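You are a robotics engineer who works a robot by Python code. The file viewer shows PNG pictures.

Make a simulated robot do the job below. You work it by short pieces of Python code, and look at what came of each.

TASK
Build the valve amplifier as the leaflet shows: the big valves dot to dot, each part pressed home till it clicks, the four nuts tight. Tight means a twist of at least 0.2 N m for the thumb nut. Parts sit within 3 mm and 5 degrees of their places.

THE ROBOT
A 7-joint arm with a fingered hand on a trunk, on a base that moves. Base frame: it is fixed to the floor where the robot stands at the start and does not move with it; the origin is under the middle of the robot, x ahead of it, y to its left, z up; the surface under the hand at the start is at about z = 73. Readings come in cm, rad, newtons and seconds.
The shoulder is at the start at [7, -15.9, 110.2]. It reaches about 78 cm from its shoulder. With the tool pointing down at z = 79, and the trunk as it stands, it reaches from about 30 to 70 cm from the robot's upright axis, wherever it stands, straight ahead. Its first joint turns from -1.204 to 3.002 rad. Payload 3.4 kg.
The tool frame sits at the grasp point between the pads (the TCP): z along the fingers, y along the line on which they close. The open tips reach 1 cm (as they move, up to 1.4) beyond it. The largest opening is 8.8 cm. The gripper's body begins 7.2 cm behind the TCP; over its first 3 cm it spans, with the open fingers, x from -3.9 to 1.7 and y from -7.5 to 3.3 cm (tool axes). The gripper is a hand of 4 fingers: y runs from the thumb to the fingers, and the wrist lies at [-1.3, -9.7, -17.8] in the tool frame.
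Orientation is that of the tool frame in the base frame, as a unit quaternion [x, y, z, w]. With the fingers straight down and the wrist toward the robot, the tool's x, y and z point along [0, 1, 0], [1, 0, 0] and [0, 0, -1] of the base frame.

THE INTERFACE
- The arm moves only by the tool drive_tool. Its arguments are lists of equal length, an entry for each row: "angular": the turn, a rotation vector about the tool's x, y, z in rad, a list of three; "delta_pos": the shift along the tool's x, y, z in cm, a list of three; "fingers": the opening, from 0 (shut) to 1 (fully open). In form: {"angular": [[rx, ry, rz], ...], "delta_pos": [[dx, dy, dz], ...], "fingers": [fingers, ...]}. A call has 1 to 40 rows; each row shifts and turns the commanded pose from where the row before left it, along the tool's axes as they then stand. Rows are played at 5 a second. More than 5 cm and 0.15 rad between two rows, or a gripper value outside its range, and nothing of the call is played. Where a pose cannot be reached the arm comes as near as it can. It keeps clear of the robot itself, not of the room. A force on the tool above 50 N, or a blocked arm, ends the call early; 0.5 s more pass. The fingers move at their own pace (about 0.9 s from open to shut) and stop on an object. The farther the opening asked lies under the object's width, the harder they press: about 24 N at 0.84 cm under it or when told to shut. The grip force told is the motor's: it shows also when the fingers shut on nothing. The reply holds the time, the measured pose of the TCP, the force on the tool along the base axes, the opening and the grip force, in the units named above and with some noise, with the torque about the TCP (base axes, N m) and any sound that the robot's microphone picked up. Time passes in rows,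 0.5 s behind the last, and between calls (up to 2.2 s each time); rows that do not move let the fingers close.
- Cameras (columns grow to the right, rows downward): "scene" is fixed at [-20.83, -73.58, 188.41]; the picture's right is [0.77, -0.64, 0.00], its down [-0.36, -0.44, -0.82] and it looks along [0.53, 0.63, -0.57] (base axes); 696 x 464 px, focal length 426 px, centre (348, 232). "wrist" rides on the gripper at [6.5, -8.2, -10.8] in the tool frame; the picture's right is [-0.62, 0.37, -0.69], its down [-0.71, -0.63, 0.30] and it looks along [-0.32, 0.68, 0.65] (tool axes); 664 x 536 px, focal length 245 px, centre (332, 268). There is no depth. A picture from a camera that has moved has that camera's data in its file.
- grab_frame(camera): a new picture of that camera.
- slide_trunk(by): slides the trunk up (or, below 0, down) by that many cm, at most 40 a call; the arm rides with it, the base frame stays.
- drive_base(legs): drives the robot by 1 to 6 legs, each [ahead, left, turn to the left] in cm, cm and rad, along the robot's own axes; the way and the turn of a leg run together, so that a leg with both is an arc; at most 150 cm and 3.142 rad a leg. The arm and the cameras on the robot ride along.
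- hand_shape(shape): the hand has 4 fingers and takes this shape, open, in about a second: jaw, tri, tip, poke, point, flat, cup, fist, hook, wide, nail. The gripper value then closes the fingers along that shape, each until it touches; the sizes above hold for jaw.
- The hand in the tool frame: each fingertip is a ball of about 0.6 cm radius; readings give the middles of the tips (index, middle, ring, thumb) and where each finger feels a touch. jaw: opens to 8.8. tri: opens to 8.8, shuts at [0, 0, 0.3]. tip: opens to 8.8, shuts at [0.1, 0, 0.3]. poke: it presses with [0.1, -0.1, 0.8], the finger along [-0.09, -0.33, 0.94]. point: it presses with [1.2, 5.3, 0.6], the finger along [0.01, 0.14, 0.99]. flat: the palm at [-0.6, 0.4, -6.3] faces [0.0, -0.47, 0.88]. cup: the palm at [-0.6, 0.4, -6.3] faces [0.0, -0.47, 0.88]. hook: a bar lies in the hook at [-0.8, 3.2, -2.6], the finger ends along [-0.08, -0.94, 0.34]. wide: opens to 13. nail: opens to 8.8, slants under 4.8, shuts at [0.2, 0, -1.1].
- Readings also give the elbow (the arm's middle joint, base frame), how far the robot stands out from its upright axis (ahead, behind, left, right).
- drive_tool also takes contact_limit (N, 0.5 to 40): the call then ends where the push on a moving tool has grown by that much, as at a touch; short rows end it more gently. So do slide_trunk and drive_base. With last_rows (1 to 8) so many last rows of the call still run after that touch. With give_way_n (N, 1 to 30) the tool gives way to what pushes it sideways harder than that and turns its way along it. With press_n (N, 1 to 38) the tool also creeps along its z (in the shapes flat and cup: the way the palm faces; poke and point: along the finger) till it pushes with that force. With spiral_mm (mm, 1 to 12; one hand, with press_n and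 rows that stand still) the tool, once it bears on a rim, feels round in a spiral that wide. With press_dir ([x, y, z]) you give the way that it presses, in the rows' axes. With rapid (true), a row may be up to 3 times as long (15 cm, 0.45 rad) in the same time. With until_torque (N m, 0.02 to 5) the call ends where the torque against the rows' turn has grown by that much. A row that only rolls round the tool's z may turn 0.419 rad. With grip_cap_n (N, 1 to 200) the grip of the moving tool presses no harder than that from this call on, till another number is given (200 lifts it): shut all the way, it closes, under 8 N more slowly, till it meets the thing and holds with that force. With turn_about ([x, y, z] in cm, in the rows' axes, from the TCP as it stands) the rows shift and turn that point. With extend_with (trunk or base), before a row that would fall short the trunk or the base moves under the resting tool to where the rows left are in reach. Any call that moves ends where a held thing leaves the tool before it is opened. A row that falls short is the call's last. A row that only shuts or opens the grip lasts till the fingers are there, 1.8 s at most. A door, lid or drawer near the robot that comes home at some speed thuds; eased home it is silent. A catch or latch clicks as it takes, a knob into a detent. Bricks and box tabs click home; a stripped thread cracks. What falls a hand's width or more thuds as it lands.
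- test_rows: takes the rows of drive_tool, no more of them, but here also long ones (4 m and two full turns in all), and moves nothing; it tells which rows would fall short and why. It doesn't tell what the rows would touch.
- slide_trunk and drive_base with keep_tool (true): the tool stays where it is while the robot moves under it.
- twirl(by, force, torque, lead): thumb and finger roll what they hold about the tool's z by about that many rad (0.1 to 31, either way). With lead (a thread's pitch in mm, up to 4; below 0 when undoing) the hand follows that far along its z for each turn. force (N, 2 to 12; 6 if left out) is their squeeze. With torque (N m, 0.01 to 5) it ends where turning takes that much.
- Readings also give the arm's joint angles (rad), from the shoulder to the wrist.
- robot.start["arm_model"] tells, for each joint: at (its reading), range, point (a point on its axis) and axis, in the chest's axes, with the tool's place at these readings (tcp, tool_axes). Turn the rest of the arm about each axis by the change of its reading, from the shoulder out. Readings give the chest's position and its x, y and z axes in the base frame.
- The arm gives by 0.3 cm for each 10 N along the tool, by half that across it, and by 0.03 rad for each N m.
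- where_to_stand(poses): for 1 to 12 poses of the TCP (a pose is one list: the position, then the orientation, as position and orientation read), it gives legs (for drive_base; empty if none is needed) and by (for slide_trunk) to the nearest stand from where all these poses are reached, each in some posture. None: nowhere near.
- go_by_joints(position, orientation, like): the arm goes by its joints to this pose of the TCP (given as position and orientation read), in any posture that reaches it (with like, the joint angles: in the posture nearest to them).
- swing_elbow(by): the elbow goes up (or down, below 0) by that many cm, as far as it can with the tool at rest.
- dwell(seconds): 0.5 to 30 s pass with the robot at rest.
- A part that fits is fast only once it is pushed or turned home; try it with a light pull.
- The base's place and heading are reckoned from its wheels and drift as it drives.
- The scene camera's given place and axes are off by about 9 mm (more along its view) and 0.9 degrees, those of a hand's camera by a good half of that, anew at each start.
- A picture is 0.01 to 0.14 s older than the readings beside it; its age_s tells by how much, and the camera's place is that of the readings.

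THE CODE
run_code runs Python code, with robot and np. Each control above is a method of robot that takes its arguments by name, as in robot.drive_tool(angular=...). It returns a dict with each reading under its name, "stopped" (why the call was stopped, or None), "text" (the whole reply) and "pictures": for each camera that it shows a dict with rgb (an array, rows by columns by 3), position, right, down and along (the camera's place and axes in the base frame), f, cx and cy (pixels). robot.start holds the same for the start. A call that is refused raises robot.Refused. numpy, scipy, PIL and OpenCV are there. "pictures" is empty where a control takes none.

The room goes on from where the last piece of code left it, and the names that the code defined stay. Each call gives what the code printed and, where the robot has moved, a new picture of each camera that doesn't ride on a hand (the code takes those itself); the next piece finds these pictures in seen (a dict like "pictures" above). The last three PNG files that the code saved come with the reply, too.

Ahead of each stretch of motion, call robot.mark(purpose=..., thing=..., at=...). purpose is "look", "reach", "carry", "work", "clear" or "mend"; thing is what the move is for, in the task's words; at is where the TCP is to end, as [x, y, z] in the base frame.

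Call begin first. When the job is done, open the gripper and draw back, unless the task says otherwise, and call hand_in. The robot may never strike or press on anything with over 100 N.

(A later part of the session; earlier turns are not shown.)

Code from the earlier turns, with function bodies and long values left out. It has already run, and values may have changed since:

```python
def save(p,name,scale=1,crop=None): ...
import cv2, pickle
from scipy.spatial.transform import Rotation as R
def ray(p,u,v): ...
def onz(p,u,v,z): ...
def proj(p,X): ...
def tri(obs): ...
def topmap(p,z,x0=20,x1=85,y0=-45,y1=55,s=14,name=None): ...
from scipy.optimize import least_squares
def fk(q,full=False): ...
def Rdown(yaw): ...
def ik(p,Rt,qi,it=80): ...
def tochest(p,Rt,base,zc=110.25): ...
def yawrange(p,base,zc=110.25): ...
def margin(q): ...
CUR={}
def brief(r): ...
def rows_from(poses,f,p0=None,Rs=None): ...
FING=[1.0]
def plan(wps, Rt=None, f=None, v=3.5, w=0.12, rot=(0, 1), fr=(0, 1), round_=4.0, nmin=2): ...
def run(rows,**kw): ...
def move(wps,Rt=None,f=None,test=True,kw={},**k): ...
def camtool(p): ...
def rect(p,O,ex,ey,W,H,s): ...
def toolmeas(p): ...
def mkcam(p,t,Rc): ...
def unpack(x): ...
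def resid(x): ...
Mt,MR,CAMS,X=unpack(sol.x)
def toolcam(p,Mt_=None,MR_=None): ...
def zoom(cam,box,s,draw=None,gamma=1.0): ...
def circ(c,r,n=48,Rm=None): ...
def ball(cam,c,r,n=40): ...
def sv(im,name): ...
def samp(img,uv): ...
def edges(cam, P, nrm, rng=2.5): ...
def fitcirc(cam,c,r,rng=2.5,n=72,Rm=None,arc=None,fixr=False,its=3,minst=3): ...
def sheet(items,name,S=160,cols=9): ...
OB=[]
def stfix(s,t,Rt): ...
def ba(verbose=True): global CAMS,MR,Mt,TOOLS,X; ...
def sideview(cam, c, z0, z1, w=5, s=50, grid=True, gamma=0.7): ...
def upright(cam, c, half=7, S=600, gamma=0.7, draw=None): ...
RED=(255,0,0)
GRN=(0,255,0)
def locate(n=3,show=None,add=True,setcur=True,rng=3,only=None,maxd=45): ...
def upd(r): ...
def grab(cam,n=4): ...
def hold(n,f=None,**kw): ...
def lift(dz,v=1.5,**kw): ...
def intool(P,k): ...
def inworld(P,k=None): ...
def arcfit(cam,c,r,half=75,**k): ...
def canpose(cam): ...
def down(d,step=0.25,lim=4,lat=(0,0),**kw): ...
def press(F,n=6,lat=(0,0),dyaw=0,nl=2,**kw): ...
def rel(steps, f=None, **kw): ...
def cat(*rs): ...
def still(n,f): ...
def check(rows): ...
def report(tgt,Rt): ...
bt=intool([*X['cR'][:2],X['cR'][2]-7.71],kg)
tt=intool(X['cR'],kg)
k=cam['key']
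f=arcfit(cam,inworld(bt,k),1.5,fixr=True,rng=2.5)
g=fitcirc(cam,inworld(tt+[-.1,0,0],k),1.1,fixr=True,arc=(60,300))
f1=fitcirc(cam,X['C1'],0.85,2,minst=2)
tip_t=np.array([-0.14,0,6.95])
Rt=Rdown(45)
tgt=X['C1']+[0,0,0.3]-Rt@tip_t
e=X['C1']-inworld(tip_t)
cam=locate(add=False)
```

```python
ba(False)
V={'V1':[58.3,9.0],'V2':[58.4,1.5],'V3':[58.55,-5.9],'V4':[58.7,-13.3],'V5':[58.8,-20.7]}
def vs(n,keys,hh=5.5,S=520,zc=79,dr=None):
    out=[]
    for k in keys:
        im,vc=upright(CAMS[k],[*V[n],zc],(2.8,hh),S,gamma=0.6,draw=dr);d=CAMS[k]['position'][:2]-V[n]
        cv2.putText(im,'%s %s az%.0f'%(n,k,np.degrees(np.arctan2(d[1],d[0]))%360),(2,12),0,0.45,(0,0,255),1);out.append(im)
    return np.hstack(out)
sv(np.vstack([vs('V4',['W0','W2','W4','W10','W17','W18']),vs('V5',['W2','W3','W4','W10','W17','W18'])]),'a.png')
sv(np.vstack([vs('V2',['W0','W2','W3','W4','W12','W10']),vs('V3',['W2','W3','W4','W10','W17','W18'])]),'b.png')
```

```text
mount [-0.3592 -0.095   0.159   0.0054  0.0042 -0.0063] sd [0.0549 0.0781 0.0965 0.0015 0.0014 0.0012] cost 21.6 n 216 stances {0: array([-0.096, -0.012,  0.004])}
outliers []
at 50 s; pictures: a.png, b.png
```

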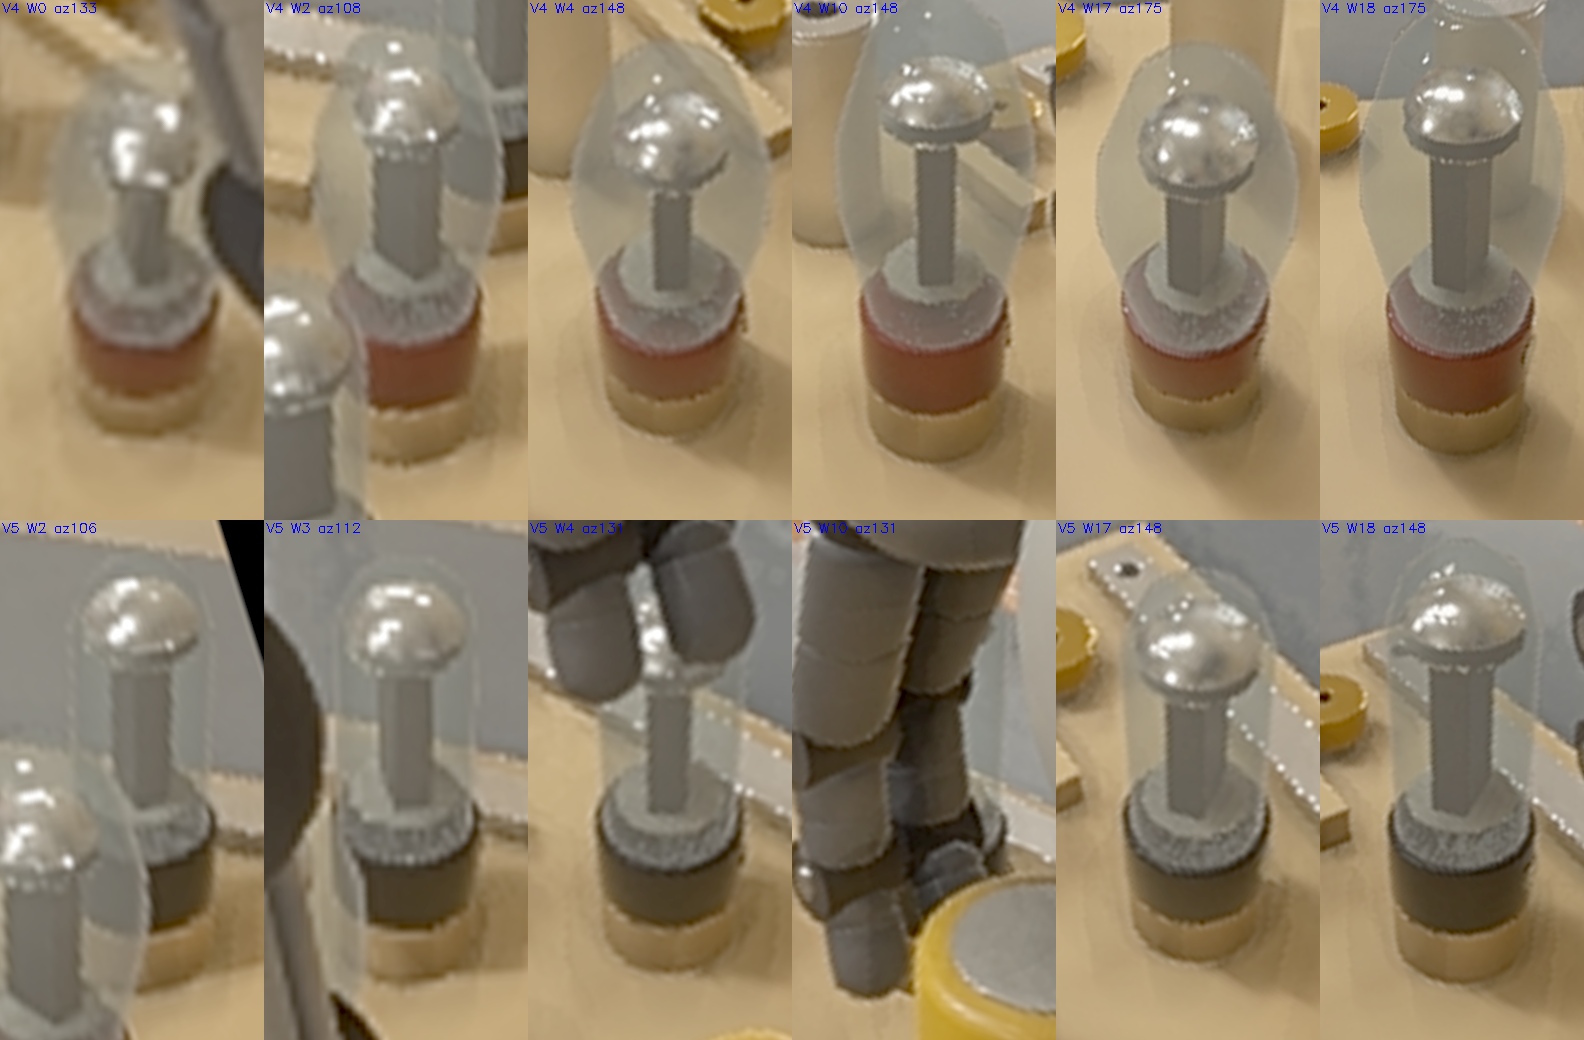

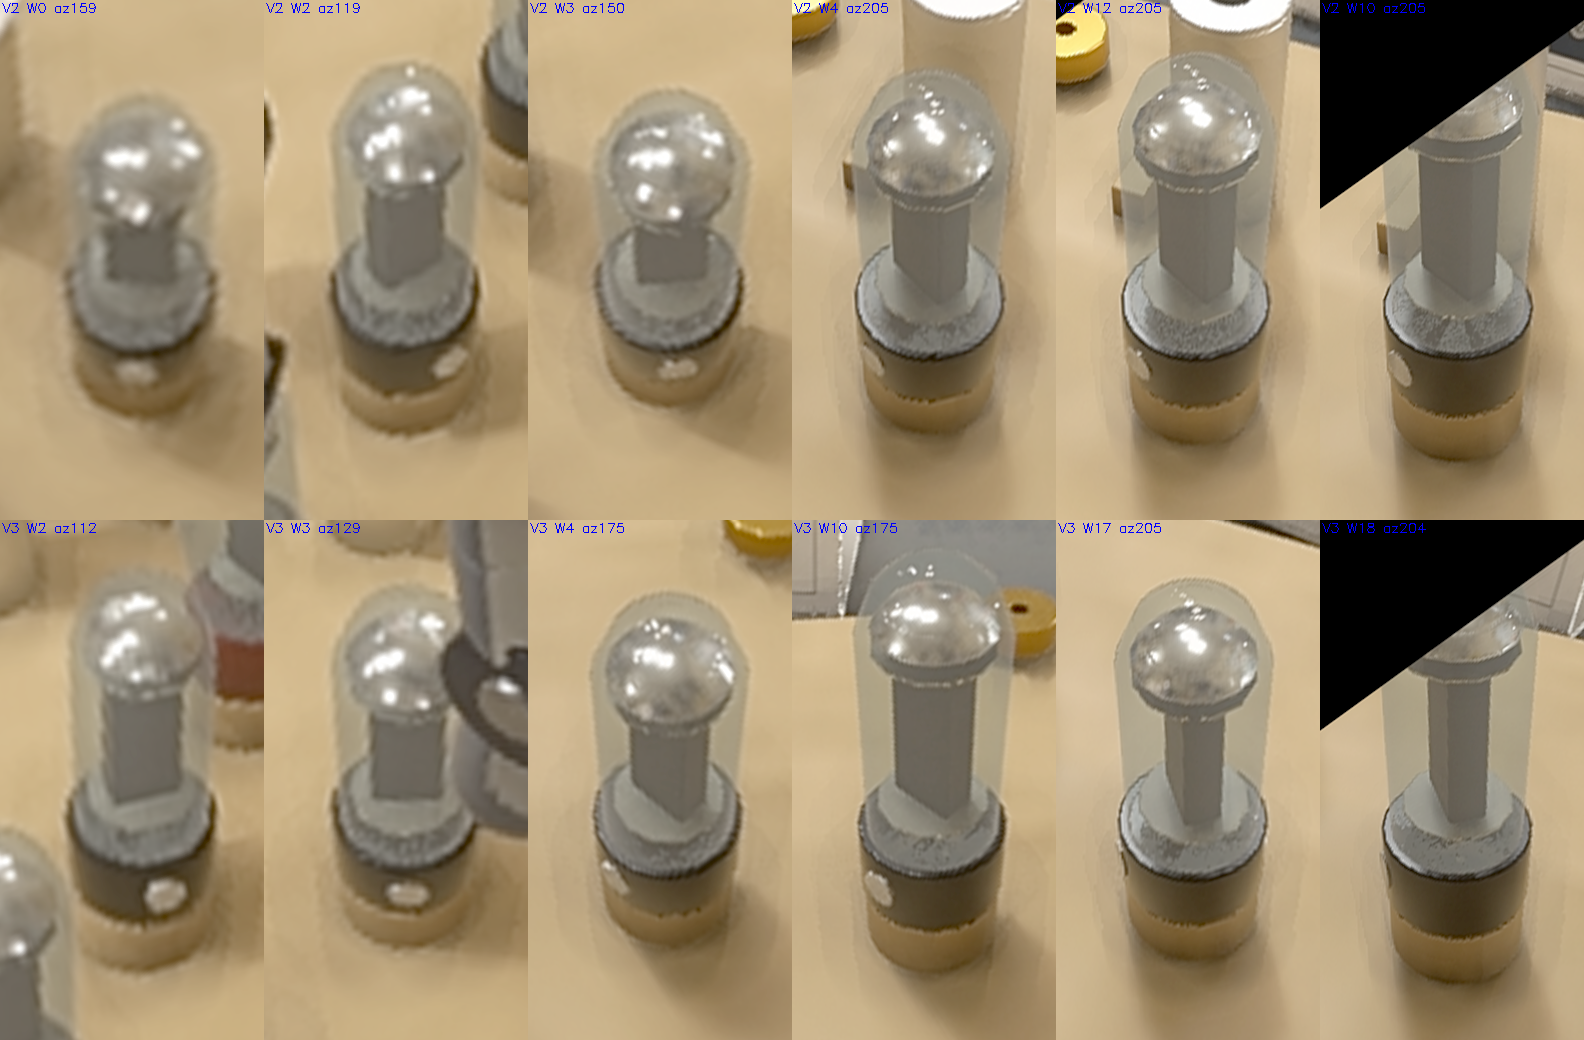

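```python
def rimedges(cam,c,r,half=100,rng=2.0):
    return arcfit(cam,np.array(c,float),r,half=half,rng=rng,fixr=False)
VK={'V1':['W0','W2','W3'],'V2':['W2','W3','W4','W10','W12'],'V3':['W2','W3','W4','W10','W12','W17','W18'],'V4':['W2','W4','W10','W12','W17','W18'],'V5':['W2','W3','W4','W17','W18']}
# dot of V2, V3: pixel places read off the upright views
def upick(n,k,u,v,hh=5.5,S=520,zc=79):
    im,vc=upright(CAMS[k],[*V[n],zc],(2.8,hh),S);return (vc,u,v)
dV2=tri([upick('V2','W2',453-264,362),upick('V2','W3',678-528,368),upick('V2','W12',1137-1056,363),upick('V2','W10',1400-1320,369),upick('V2','W0',137,371)]);print(dV2)
dV3=tri([upick('V3','W2',166,894-520),upick('V3','W3',407-264,893-520),upick('V3','W4',616-528,876-520),upick('V3','W10',879-792,888-520)]);print(dV3)
cn=tri([upick('V2','W4',939-792,303),upick('V2','W12',1207-1056,300),upick('V2','W10',1470-1320,300),upick('V2','W3',706-528,281)]);print('plate corner',cn)
def prof(n,zs,rs): return [(circ([*V[n],z],r,40),RED) for z,r in zip(zs,rs)]
sv(np.vstack([vs('V4',['W2','W4','W10','W17','W18'],hh=6,S=600,dr=prof('V4',[74.3,75.7,77.5,80.3,83.3],[1.5,1.55,1.6,2.1,1.35])),vs('V3',['W2','W4','W10','W17','W18'],hh=6,S=600,dr=prof('V3',[74.3,75.7,77.5,82.5],[1.5,1.55,1.6,1.5]))]),'a.png')
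```

```text
(array([56.77587539,  1.9939221 , 76.9956665 ]), [array([-1.7, -1.7]), array([-0. ,  0.2]), array([-0.4,  0.6]), array([ 0.1, -0.5]), array([0.5, 1.9])])
(array([57.35261861, -4.81559047, 77.0119125 ]), [array([-1.2, -0.5]), array([ 0.4, -0.1]), array([-0.3,  1.8]), array([ 0.1, -0.8])])
plate corner (array([57.68174258,  0.80468395, 78.74920636]), [array([1.3, 1. ]), array([-2.7,  2.5]), array([-1.5, -0.4]), array([-0.3, -4.2])])
at 50 s; pictures: a.png
```

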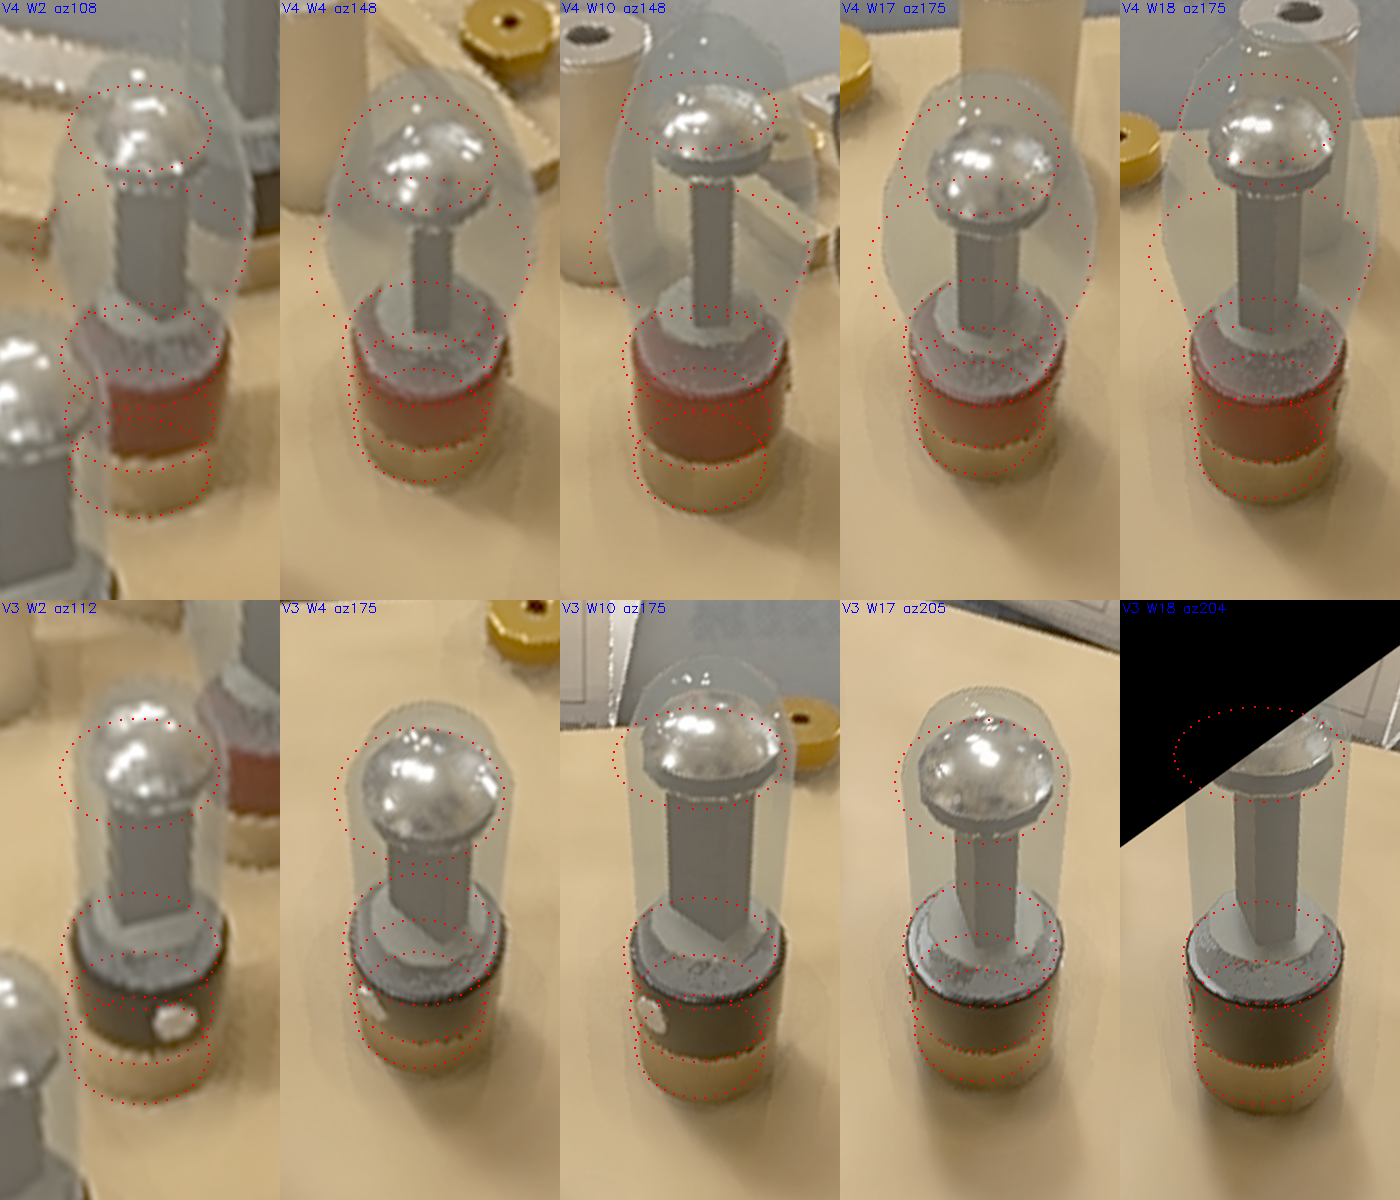

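```python
def axisR(tx,ty): return R.from_rotvec([-ty,tx,0]).as_matrix()   # top leans by tx toward +x, ty toward +y
def m_cyl(cp,o,Rm,r,z0,z1,n=8,sides=(1,-1)):
    l=Rm.T@(cp-o);D=np.hypot(l[0],l[1]);az=np.arctan2(l[1],l[0]);out=[]
    for s in sides:
        a=az+s*np.arccos(min(1,r/D));z=np.linspace(z0,z1,n)
        P=np.c_[np.full(n,r*np.cos(a)),np.full(n,r*np.sin(a)),z];out.append((o+P@Rm.T,np.tile(Rm[:,2],(n,1))))
    return out
def m_arc(cp,o,Rm,r,z,half=65,n=16,far=False):
    l=Rm.T@(cp-o);a=np.arctan2(l[1],l[0])+np.radians(np.linspace(-half,half,n))+(np.pi if far else 0)
    P=np.c_[r*np.cos(a),r*np.sin(a),np.full(n,z)];T=np.c_[-np.sin(a),np.cos(a),0*a]
    return [(o+P@Rm.T,T@Rm.T)]
def m_plate(cp,o,Rm,th,a,b,z0,z1,n=8):
    l=Rm.T@(cp-o);nv=np.array([np.cos(th),np.sin(th)]);tv=np.array([-nv[1],nv[0]])
    C=np.array([s*a*tv+t*b*nv for s in (1,-1) for t in (1,-1)]);d=C-l[:2];ang=np.arctan2(d[:,0]*l[1]-d[:,1]*l[0],-d@l[:2]);out=[]
    for c in (C[ang.argmin()],C[ang.argmax()]):
        P=np.c_[np.tile(c,(n,1)),np.linspace(z0,z1,n)];out.append((o+P@Rm.T,np.tile(Rm[:,2],(n,1))))
    return out
def fitmodel(model,par,free,cams,rngs=(3,2,1.3),prior=None,minst=2.5,verbose=True):
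    par=dict(par);p0=dict(par)
    def pts(par,c):
        L=model(par,c['position']);return np.vstack([a for a,b in L]),np.vstack([b for a,b in L])
    for rng in rngs:
        data=[]
        for c in cams:
            P,T=pts(par,c);uv=proj(c,P);t=proj(c,P+T*0.01)-uv;N=np.c_[t[:,1],-t[:,0]];N/=np.linalg.norm(N,axis=1)[:,None]
            off,st=edges(c,uv,N,rng);ok=(st>minst)&(uv[:,0]>2)&(uv[:,0]<662)&(uv[:,1]>2)&(uv[:,1]<534)
            data.append((uv+off[:,None]*N,N,ok))
        def res(x):
            q=dict(par);q.update(zip(free,x))
            r=[((proj(c,pts(q,c)[0])-Q)*N).sum(1)[ok]/0.3 for c,(Q,N,ok) in zip(cams,data)]
            r.append(np.array([(q[k]-p0[k])/(prior or {}).get(k,2.0) for k in free]));return np.concatenate(r)
        s=least_squares(res,[par[k] for k in free],loss='cauchy',x_scale='jac');par.update(zip(free,s.x))
    sd=np.sqrt(np.diag(np.linalg.pinv(s.jac.T@s.jac)))
    if verbose: print({k:'%.3f±%.3f'%(par[k],e) for k,e in zip(free,sd)},'inl %.2f'%(np.sum(np.abs(s.fun)<1.7)/sum(len(d[2]) for d in data)))
    return par
def mdraw(model,par,c,col=RED): return [(a,col) for a,b in model(par,c['position'])]
def bigmodel(q,cp):
    o=np.array([q['x'],q['y'],q['z']]);Rm=axisR(q['tx'],q['ty'])
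    l=cp-o;el=l[2]/np.hypot(l[0],l[1])
    zt=min(q.get('ztop',4.6),6.3-1.25*el*0.95)
    return m_cyl(cp,o,Rm,q['rb'],0.3,1.7)+m_arc(cp,o,Rm,q['rb'],0)+m_plate(cp,o,Rm,np.radians(q['th']),q['a'],q['b'],3.05,max(zt,3.4))
VP={}
for n,th in (('V3',135),('V2',157),('V5',218),('V4',240),('V1',200)):
    q=dict(x=V[n][0]-0.1,y=V[n][1]-0.12,z=75.8,tx=0,ty=0,rb=1.55,th=th,a=0.7,b=0.36)
    free=['x','y','z','rb','th','a','b'] if n!='V1' else ['x','y','th']
    if n=='V1': q.update({k:VP['V2'][k] for k in ('z','rb','a','b')})
    VP[n]=fitmodel(bigmodel,q,free,[CAMS[k] for k in VK[n]],prior=dict(th=20))
def vshow(n,keys,model=bigmodel):
    return np.hstack([upright(CAMS[k],[VP[n]['x'],VP[n]['y'],79],(2.6,5.5),500,gamma=0.6,draw=mdraw(model,VP[n],CAMS[k]))[0] for k in keys])
sv(np.vstack([vshow('V4',VK['V4']),np.hstack([vshow('V5',['W3','W4','W18']),vshow('V1',VK['V1'])])]),'a.png')
print(np.degrees(np.arctan2(dV2[0][1]-VP['V2']['y'],dV2[0][0]-VP['V2']['x'])),np.degrees(np.arctan2(dV3[0][1]-VP['V3']['y'],dV3[0][0]-VP['V3']['x'])))
```

```text
{'x': '58.422±0.005', 'y': '-6.070±0.002', 'z': '76.000±0.013', 'rb': '1.613±0.004', 'th': '134.189±1.301', 'a': '0.741±0.007', 'b': '0.364±0.015'} inl 0.85
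{'x': '58.286±0.007', 'y': '1.316±0.003', 'z': '75.968±0.015', 'rb': '1.591±0.004', 'th': '155.918±1.519', 'a': '0.749±0.011', 'b': '0.379±0.012'} inl 0.69
{'x': '58.643±0.009', 'y': '-20.829±0.009', 'z': '76.017±0.016', 'rb': '1.601±0.006', 'th': '216.290±0.515', 'a': '0.692±0.039', 'b': '0.408±0.013'} inl 0.94
{'x': '58.533±0.007', 'y': '-13.457±0.004', 'z': '76.020±0.014', 'rb': '1.620±0.005', 'th': '240.494±0.493', 'a': '0.662±0.021', 'b': '0.358±0.007'} inl 0.90
{'x': '58.142±0.012', 'y': '8.733±0.007', 'th': '198.239±1.330'} inl 0.74
155.81927682086103 130.4373613393454
at 50 s; pictures: a.png
```

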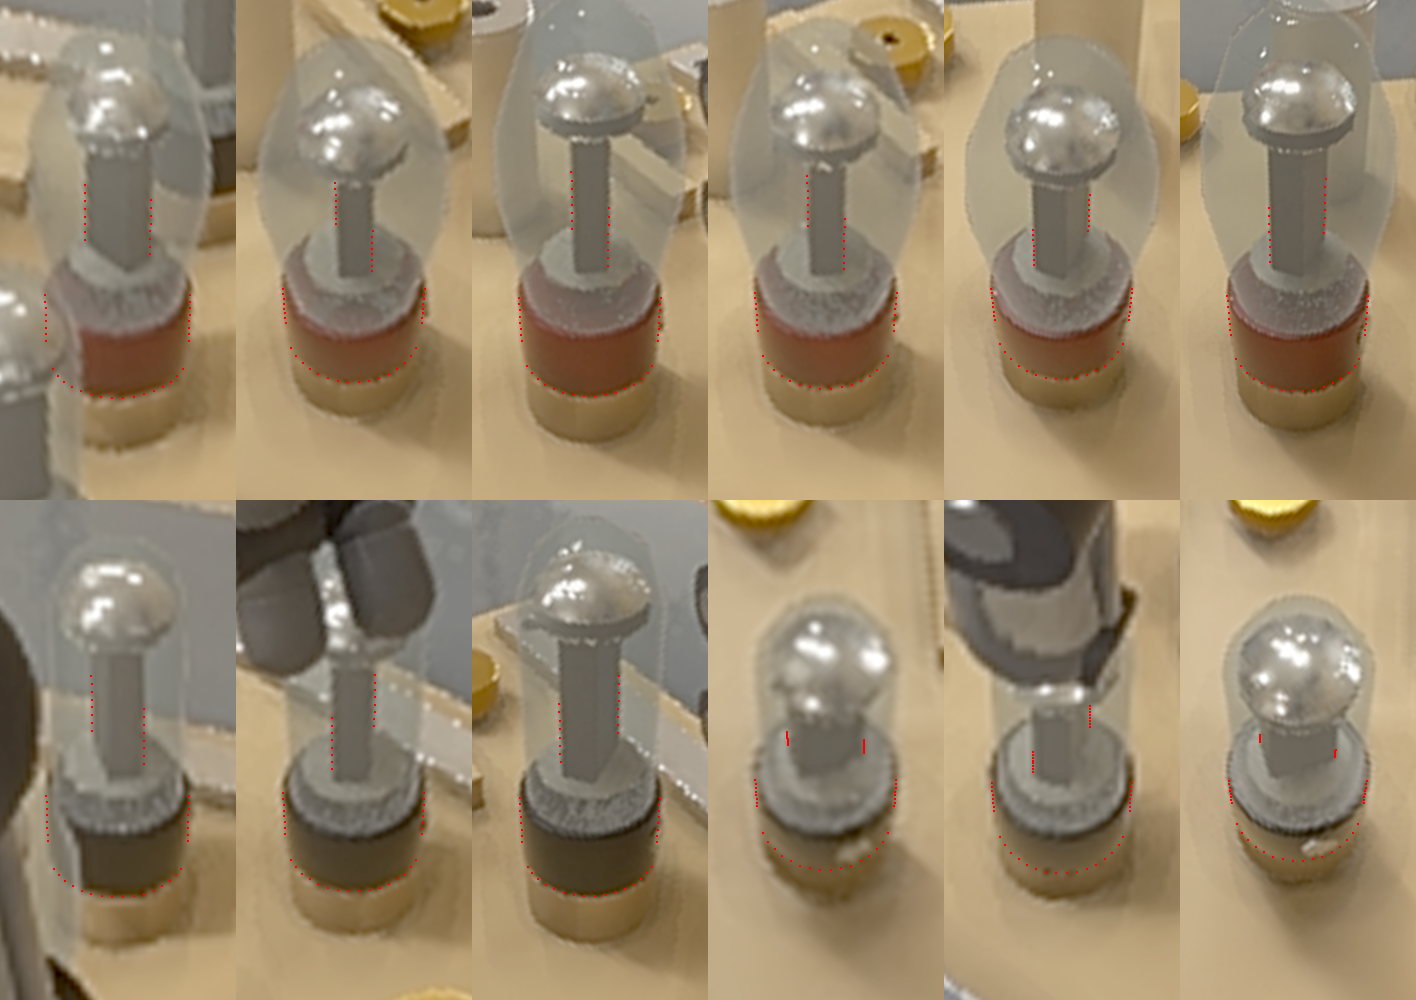

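```python
for n in VP: V[n]=[VP[n]['x'],VP[n]['y']]
sv(np.hstack([vs('V4',['W10','W18'],hh=6,S=900,dr=prof('V4',[78,79.5,81.2,82.8,84,84.9],[1.4,1.8,2.0,1.75,1.3,.7])),vs('V3',['W10','W17'],hh=6,S=900,dr=prof('V3',[78,83,84,84.5],[1.42,1.42,1.0,.4]))]),'a.png')
def seqtest(poses):
    p=CUR['p'].copy();Rm=CUR['R'].copy();L=[]
    for q,y in poses: L.append((np.array(q,float),Rdown(y)))
    t=robot.test_rows(**rows_from(L,[0.5]*len(L)));print(t['text'].split('\n')[0])
for y in (0,10,20,30):
    seqtest([((45,33,96),45),((57,5,95),y+10),((58.5,-13.5,90),y),((58.5,-13.5,81),y),((58.5,-13.5,93),y),((56,10,96),y+15),((51.3,26,93),y+31),((51.3,26,87),y+31)])
```

```text
every row is in reach
every row is in reach
every row is in reach
every row is in reach
at 50 s; pictures: scene, a.png
```

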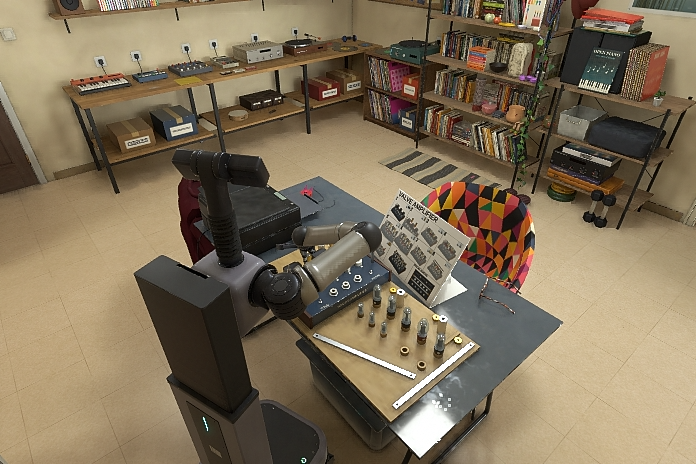

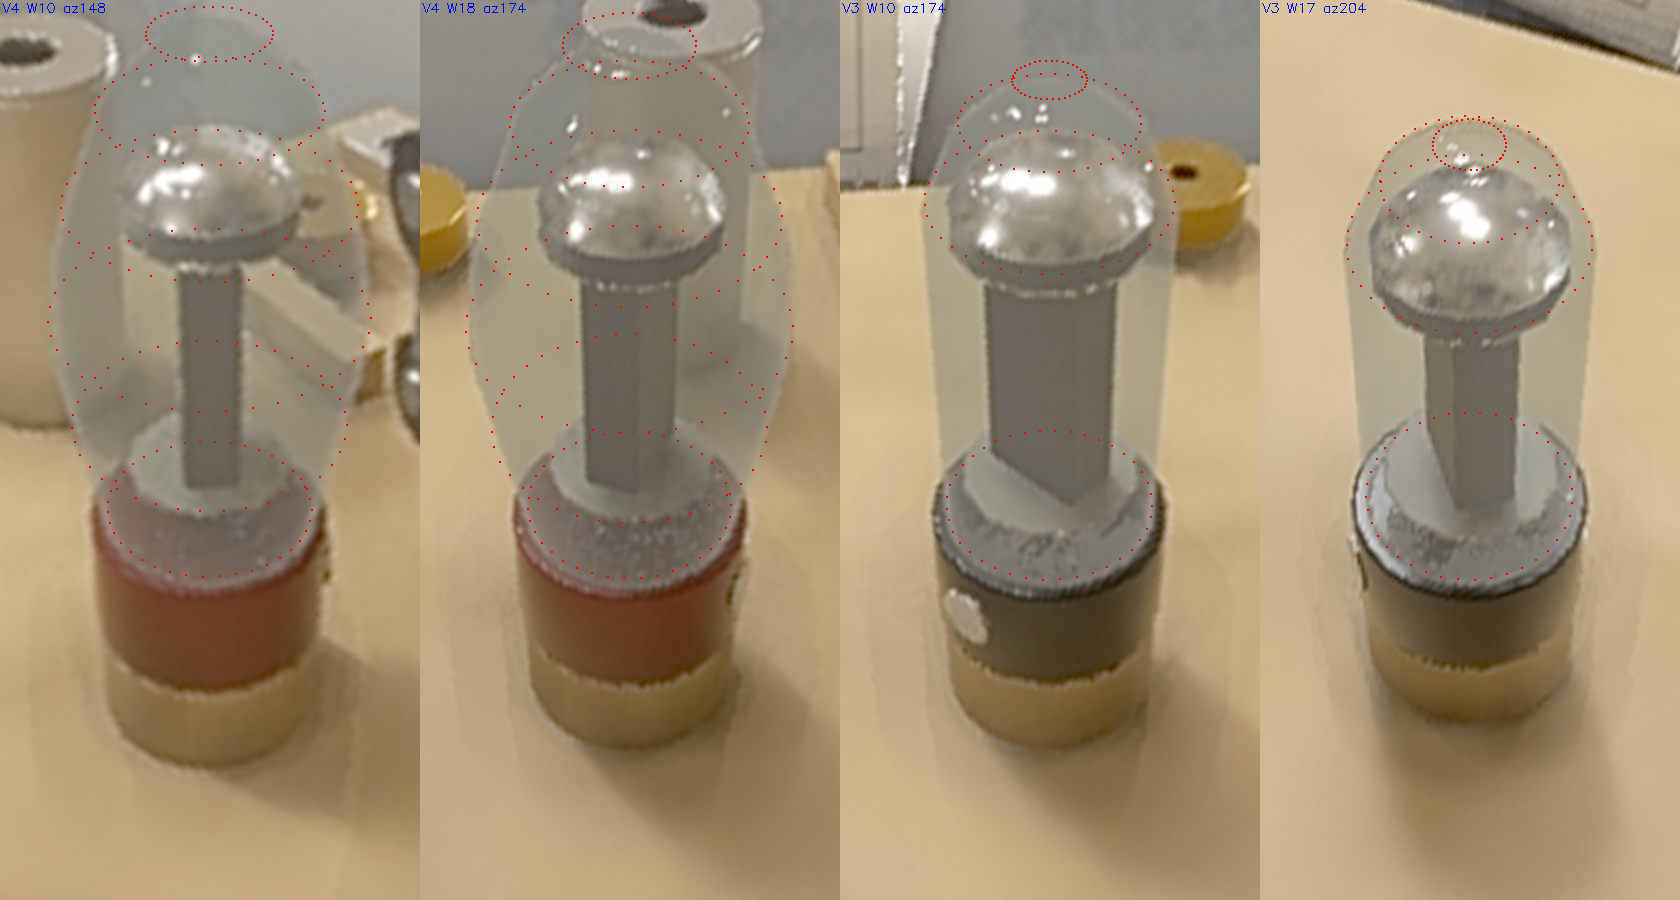

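```python
def release(fo,up,thing,fo2=None):
    F=CUR['r']['contact_force'][2];d=max(0,F/14.5)
    robot.mark(purpose='clear',thing=thing,at=(CUR['p']+[0,0,up]).tolist())
    Rm=CUR['R'];n=2 if d>0.5 else 1
    a=dict(angular=[[0,0,0]]*n,delta_pos=[(Rm.T@np.array([0,0,d/n])).tolist()]*n,fingers=[FING[0]]*n) if d>0.1 else still(0,0)
    FING[0]=fo
    a=cat(a,still(1,fo),plan([CUR['p']+[0,0,up]],None,fo2 or fo,v=2.5))
    check(a);return run(a)
release(0.44,4.5,'second capacitor can')
robot.mark(purpose='reach',thing='middle valve',at=[*V['V4'],81.8])
tgt=np.r_[V['V4'],88.5];Rt=Rdown(-5)
move([(47,28,96.5),(57,6,95),tgt+[0,1,4],tgt],Rt,0.66,v=4.4,rot=(0.05,0.9))
cam=locate(show='b.png');save(cam,'w.png',2);print(CUR['r']['elbow'])
```

```text
stopped: None | clock=52.6 position=[45.11, 33.87, 91.88] contact_force=[0.0, 0.0, -1.1] wrist_torque=[0.04, -0.02, 0.01] width=3.87 grasp_force=0.0 joint angles=[1.993, 0.464, 1.129, 2.065, 1.119, 0.953, -1.758] yaw=45.0 zaxis [-0.004  0.002 -1.   ]
   > joints allow a turn about the tool's z of: [5.934, -0.698]
stopped: None | clock=56.7 position=[58.52, -13.43, 88.56] contact_force=[-0.2, -0.1, 0.6] wrist_torque=[-0.02, 0.02, -0.03] width=5.69 grasp_force=0.0 joint angles=[2.239, 1.904, 0.902, 2.044, 0.96, 1.129, -2.417] yaw=-4.9 zaxis [ 0.003 -0.    -1.   ]
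   > joints allow a turn about the tool's z of: [5.585, -0.349]
   rows 16 err [-0.01  0.03  0.06] rot err [-0.    -0.003  0.001]
W22 tool [ 58.51 -13.5   88.58] corr [-0.044 -0.03  -0.054 -0.001  0.    -0.   ] marks [('h1', [-0.2, 0.0]), ('h2', [-0.1, 0.2]), ('n1', [0.2, 0.1]), ('n2', [0.2, -0.2]), ('n3', [0.1, -0.1])]
[22.17, -26.83, 104.58]
at 57 s; pictures: scene, b.png, w.png
```

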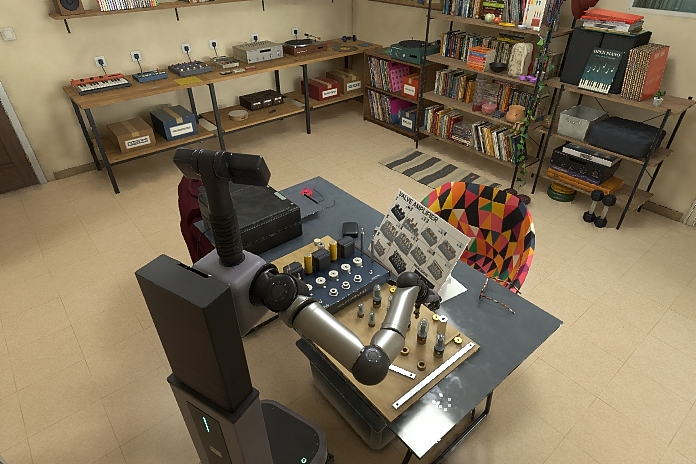

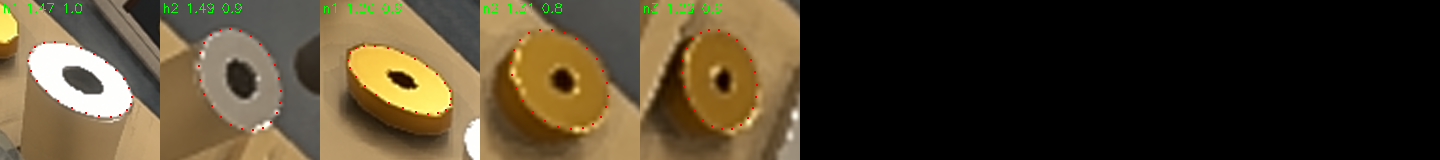

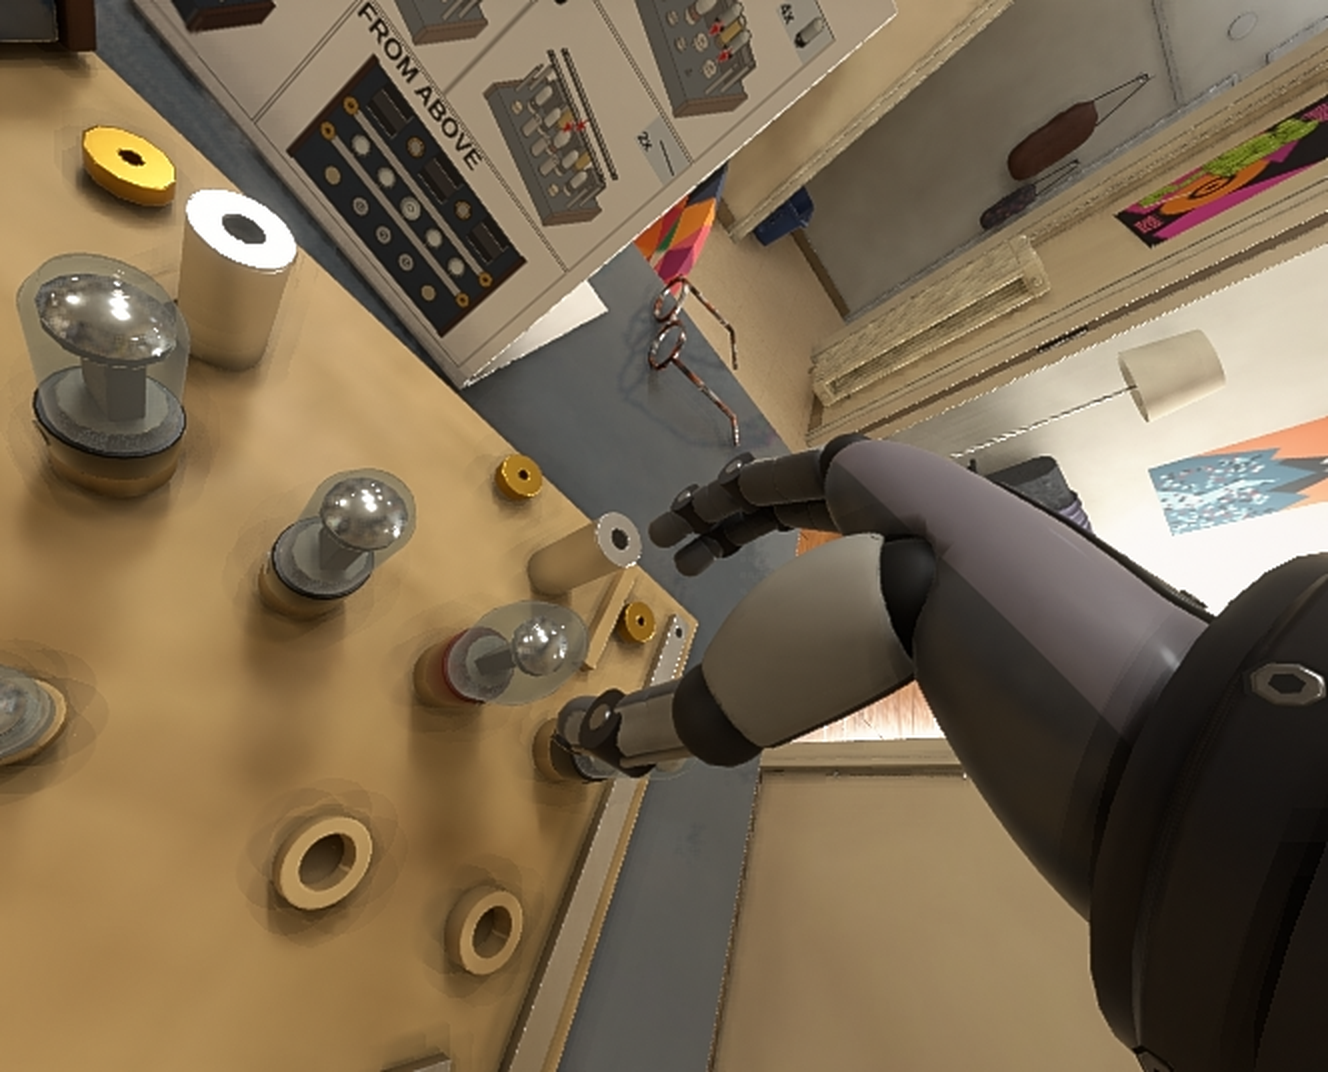

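```python
tgt=np.r_[V['V4'],81.8]
move([tgt],Rt,0.66,v=2.5)
camg=locate();kg=camg['key']
q=fitmodel(bigmodel,VP['V4'],['x','y','th'],[camg],prior=dict(th=10))
print('offset',intool([q['x'],q['y'],81.5],kg))
def shot(cam,model,q,hz=3.2,half=(3.2,5.5),S=700):
    return upright(cam,np.array([q['x'],q['y'],q['z']+hz]),half,S,gamma=0.65,draw=mdraw(model,q,cam))[0]
sv(shot(camg,bigmodel,q),'a.png')
# leaflet rectified
LC=[tri([(CAMS['W0'],555/2,25/2),(CAMS['W2'],738/2,157/2)])[0],tri([(CAMS['W0'],780/2,412/2),(CAMS['W3'],900/2,297/2),(CAMS['W1'],941/2,765/2)])[0],np.array([73.6,-4.2,73.15])]
print(LC)
ex=LC[1]-LC[0];Wd=np.linalg.norm(ex);ex/=Wd;ey=LC[2]-LC[1];Hh=np.linalg.norm(ey);ey/=Hh
sv(rect(CAMS['W22'],LC[0]+ex*Wd*0.5+ey*Hh*0.33,ex,ey,Wd*0.5,Hh*0.67,55),'b.png');sv(rect(CAMS['W3'],LC[0],ex,ey,Wd,Hh,34),'c.png')
```

```text
stopped: None | clock=58.2 position=[58.46, -13.33, 81.7] contact_force=[-0.3, -0.4, 0.2] wrist_torque=[-0.01, -0.03, 0.0] width=5.69 grasp_force=0.0 joint angles=[2.19, 1.857, 0.709, 1.974, 0.84, 0.918, -2.29] yaw=-4.9 zaxis [-0.003  0.006 -1.   ]
   > joints allow a turn about the tool's z of: [5.585, -0.349]
   rows 5 err [-0.07  0.13 -0.1 ] rot err [0.006 0.003 0.001]
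W23 tool [ 58.48 -13.37  81.7 ] corr [ 0.035 -0.051 -0.019 -0.     0.    -0.   ] marks [('h1', [0.2, 0.1]), ('n2', [-0.2, -0.4])]
{'x': '58.528±0.010', 'y': '-13.443±0.008', 'th': '241.760±0.720'} inl 0.79
offset [-0.07025871  0.05587519  0.20365837]
[array([94.39482503, 35.41051865, 99.46830742]), array([87.15970486, -5.73160299, 99.72956125]), array([73.6 , -4.2 , 73.15])]
at 58 s; pictures: scene, a.png, b.png, c.png
```

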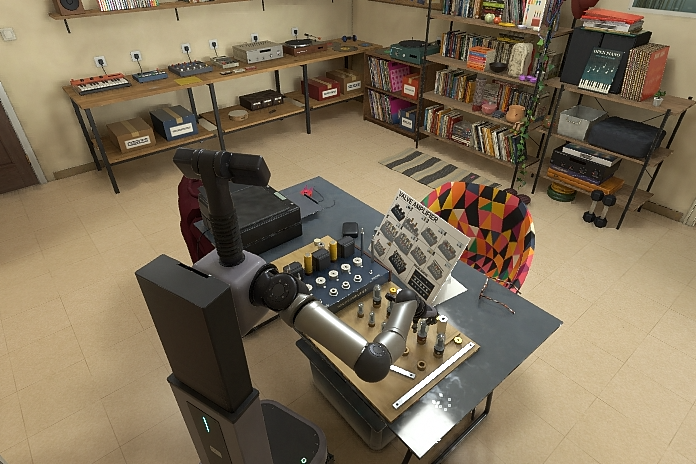

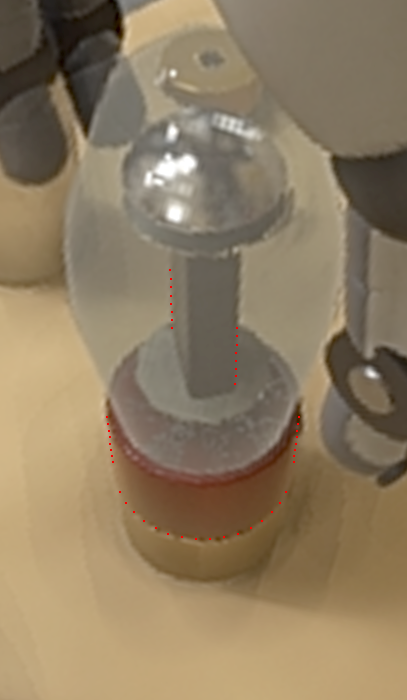

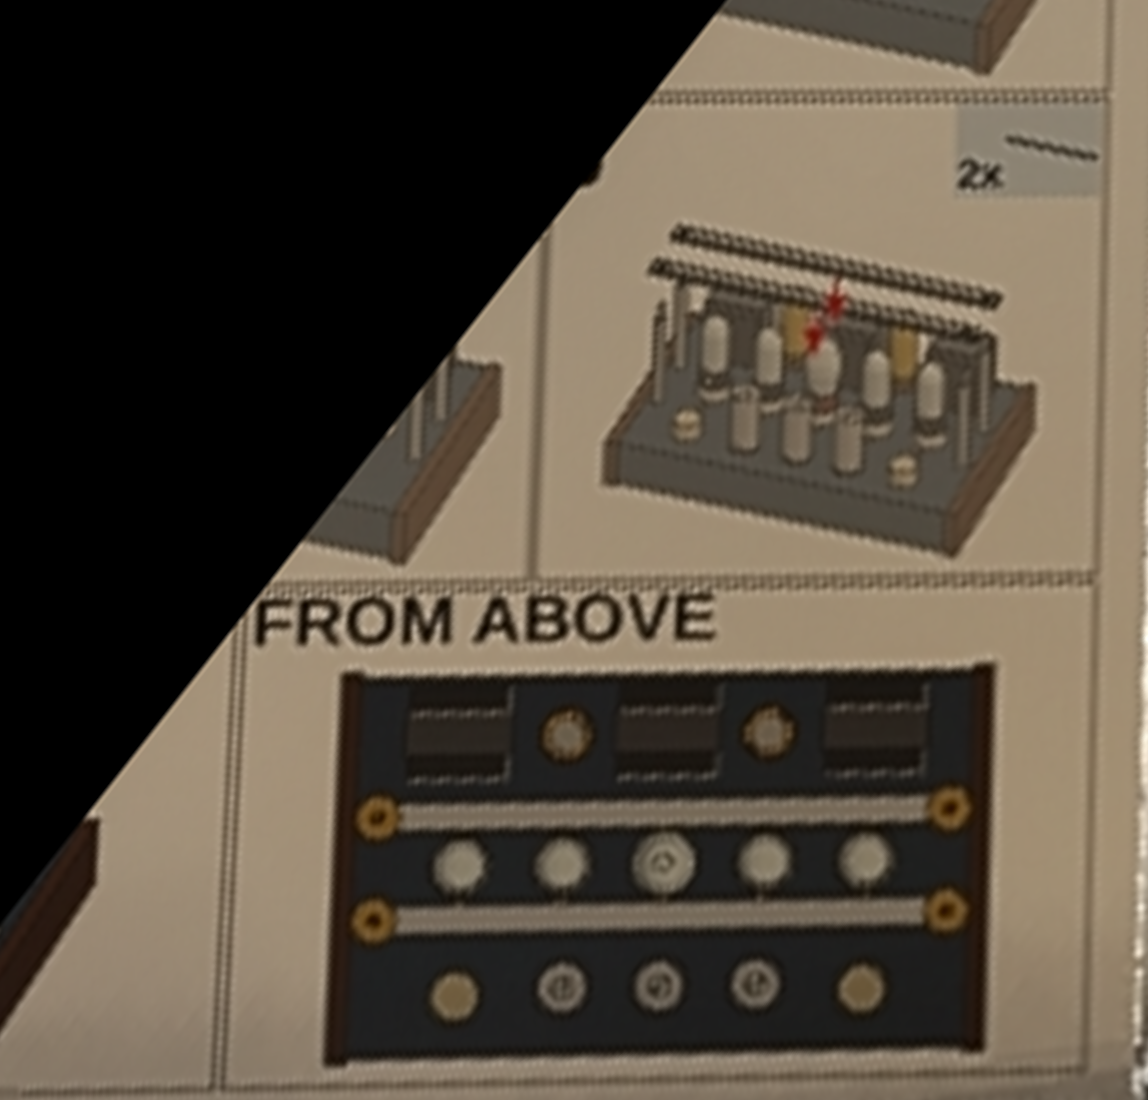

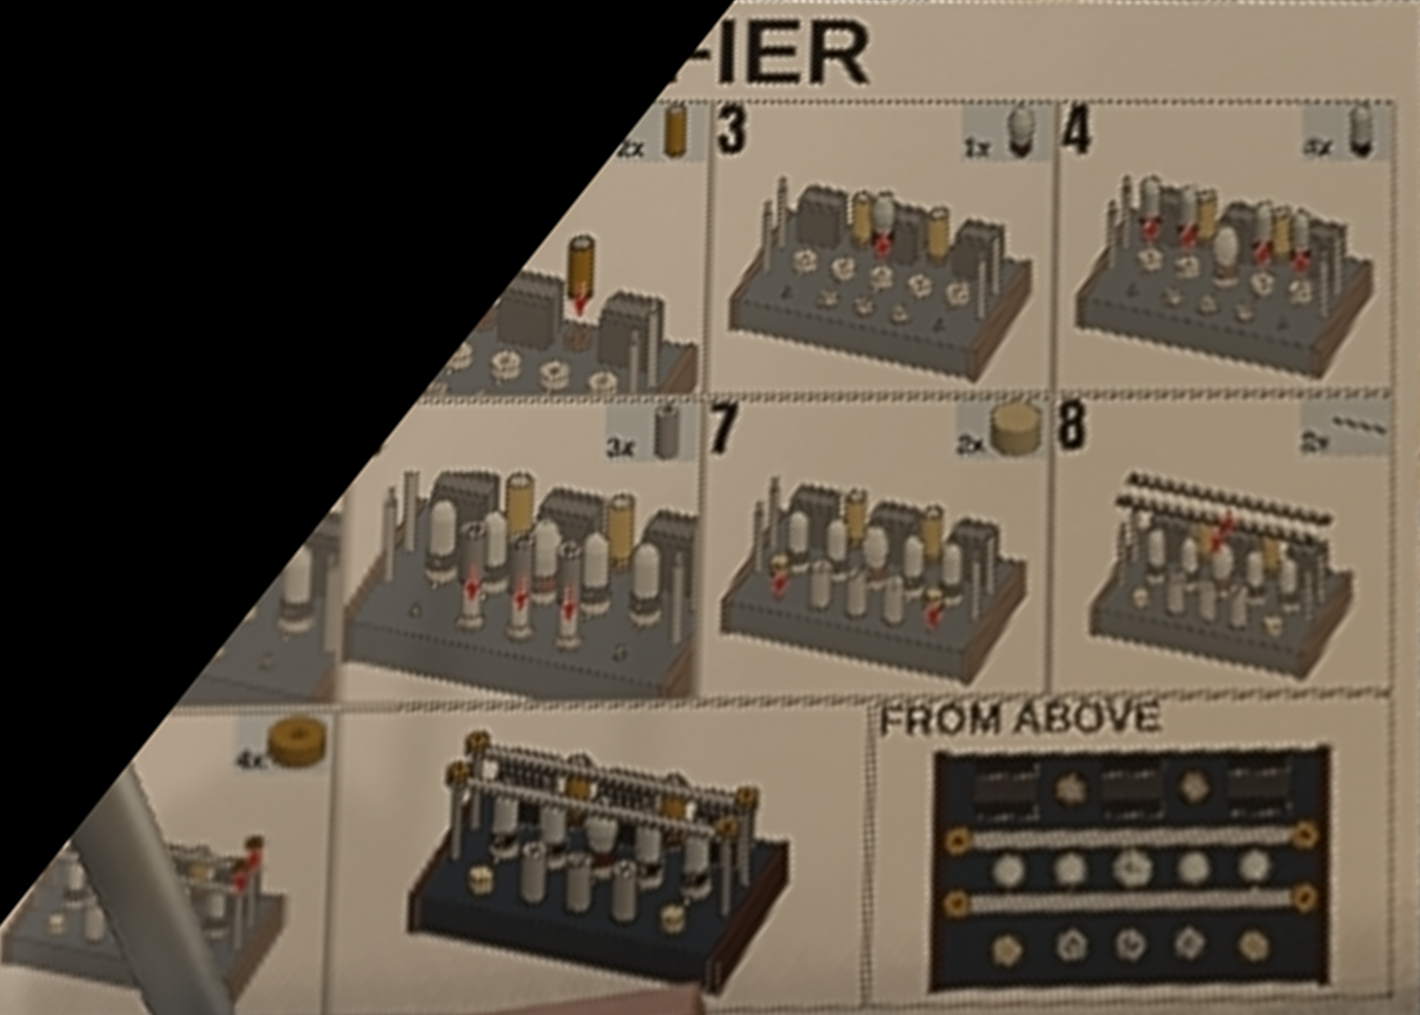

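```python
def totool(q,k):
    t,Rt=TOOLS[k];Rm=axisR(q['tx'],q['ty'])@R.from_euler('z',q.get('th',0),degrees=True).as_matrix()
    return Rt.T@(np.array([q['x'],q['y'],q['z']])-t),Rt.T@Rm
def fromtool(q,h,k):
    t,Rt=TOOLS[k];o=t+Rt@h[0];Rm=Rt@h[1];q=dict(q);a=Rm[:,2]
    tx,ty=a[0]/a[2],a[1]/a[2];Rz=axisR(tx,ty).T@Rm
    q.update(x=o[0],y=o[1],z=o[2],tx=tx,ty=ty,th=np.degrees(np.arctan2(Rz[1,0],Rz[0,0]))%360);return q
def goal(h,o,th=None,yaw=None,level=1.0):
    # tool pose that puts the held part's origin at o, upright, with heading th
    if th is not None: Rt=R.from_euler('z',th,degrees=True).as_matrix()@h[1].T
    else:
        Rt=Rdown(yaw);a=Rt@h[1][:,2];Rt=R.from_rotvec(np.cross(a,[0,0,1.])*level).as_matrix()@Rt
    return np.array(o)-Rt@h[0],Rt
def yawof(Rm): return np.degrees(np.arctan2(Rm[1,1],Rm[0,1]))
CH=np.degrees(np.arctan2(X['B5'][1]-X['B1'][1],X['B5'][0]-X['B1'][0]));print('chassis',CH)
q['th']=241.0;Q0=q;H=totool(q,kg)
r=hold(2,0.0,grip_cap_n=20)
robot.mark(purpose='carry',thing='middle valve',at=[51.3,26.1,87.8])
tgt,Rt=goal(H,X['B3']+[0,0,3.2],270+CH);print(tgt,yawof(Rt))
p=CUR['p'].copy()
a=plan([p+[0,0,13.5],(56,8,96),tgt+[0.5,-2,5],tgt],Rt,v=4.0,rot=(0.2,0.9));check(a);run(a);report(tgt,Rt)
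cam=locate(show='b.png');save(cam,'w.png',2);k=cam['key']
q=fitmodel(bigmodel,fromtool(Q0,H,k),['x','y','tx','ty','th'],[cam],prior=dict(th=8,tx=0.015,ty=0.015,x=.3,y=.3));H2=totool(q,k);print(H[0],H2[0]);sv(shot(cam,bigmodel,q),'a.png')
```

```text
chassis 1.2199001630797588
stopped: None | clock=60.0 position=[58.46, -13.29, 81.73] contact_force=[-0.7, -0.8, 0.8] wrist_torque=[-0.05, 0.0, -0.04] width=2.97 grasp_force=19.6 joint angles=[2.19, 1.857, 0.709, 1.974, 0.838, 0.918, -2.288] yaw=-4.9 zaxis [-0.004  0.004 -1.   ]
   > mean force: [0.03, 0.05, 0.22]
   > touch: [[0.58, 1.57, 0.35], [-0.58, 1.8, 0.32], -, [-0.02, -2.05, 0.29]]
   > joints allow a turn about the tool's z of: [5.585, -0.349]
[51.18578649 26.13750745 90.9743273 ] 25.27286853254715
stopped: None | clock=64.3 position=[51.18, 25.91, 91.03] contact_force=[0.4, -0.2, -0.7] wrist_torque=[-0.02, 0.0, 0.01] width=2.81 grasp_force=20.1 joint angles=[1.997, 0.679, 1.052, 2.11, 1.042, 1.075, -1.607] yaw=25.2 zaxis [-0.002  0.004 -1.   ]
   > touch: [[0.66, 1.57, 0.31], [-0.58, 1.81, 0.32], -, [-0.1, -1.8, 0.29]]
   > joints allow a turn about the tool's z of: [5.76, -0.873]
   err [-0.01 -0.23  0.06] rot err [ 0.001 -0.003 -0.002]
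W24 tool [51.3  25.96 91.01] corr [ 0.028  0.006 -0.002 -0.    -0.    -0.   ] marks [('B2', [0.1, 0.0]), ('B3', [-0.1, 0.0]), ('h1', [0.0, -0.1]), ('h3', [0.1, -0.1]), ('k1', [-0.1, -0.0]), ('k2', [0.0, 0.1]), ('n1', [0.0, 0.5]), ('s1', [-0.1, -0.0]), ('s2', [0.1, -0.0])]
{'x': '51.417±0.014', 'y': '26.002±0.010', 'tx': '-0.002±0.015', 'ty': '-0.050±0.005', 'th': '273.327±0.743'} inl 0.94
[-0.09672791  0.07776905  5.683359  ] [-0.02697581  0.13183969  5.68349785]
at 64 s; pictures: scene, b.png, w.png, a.png
```

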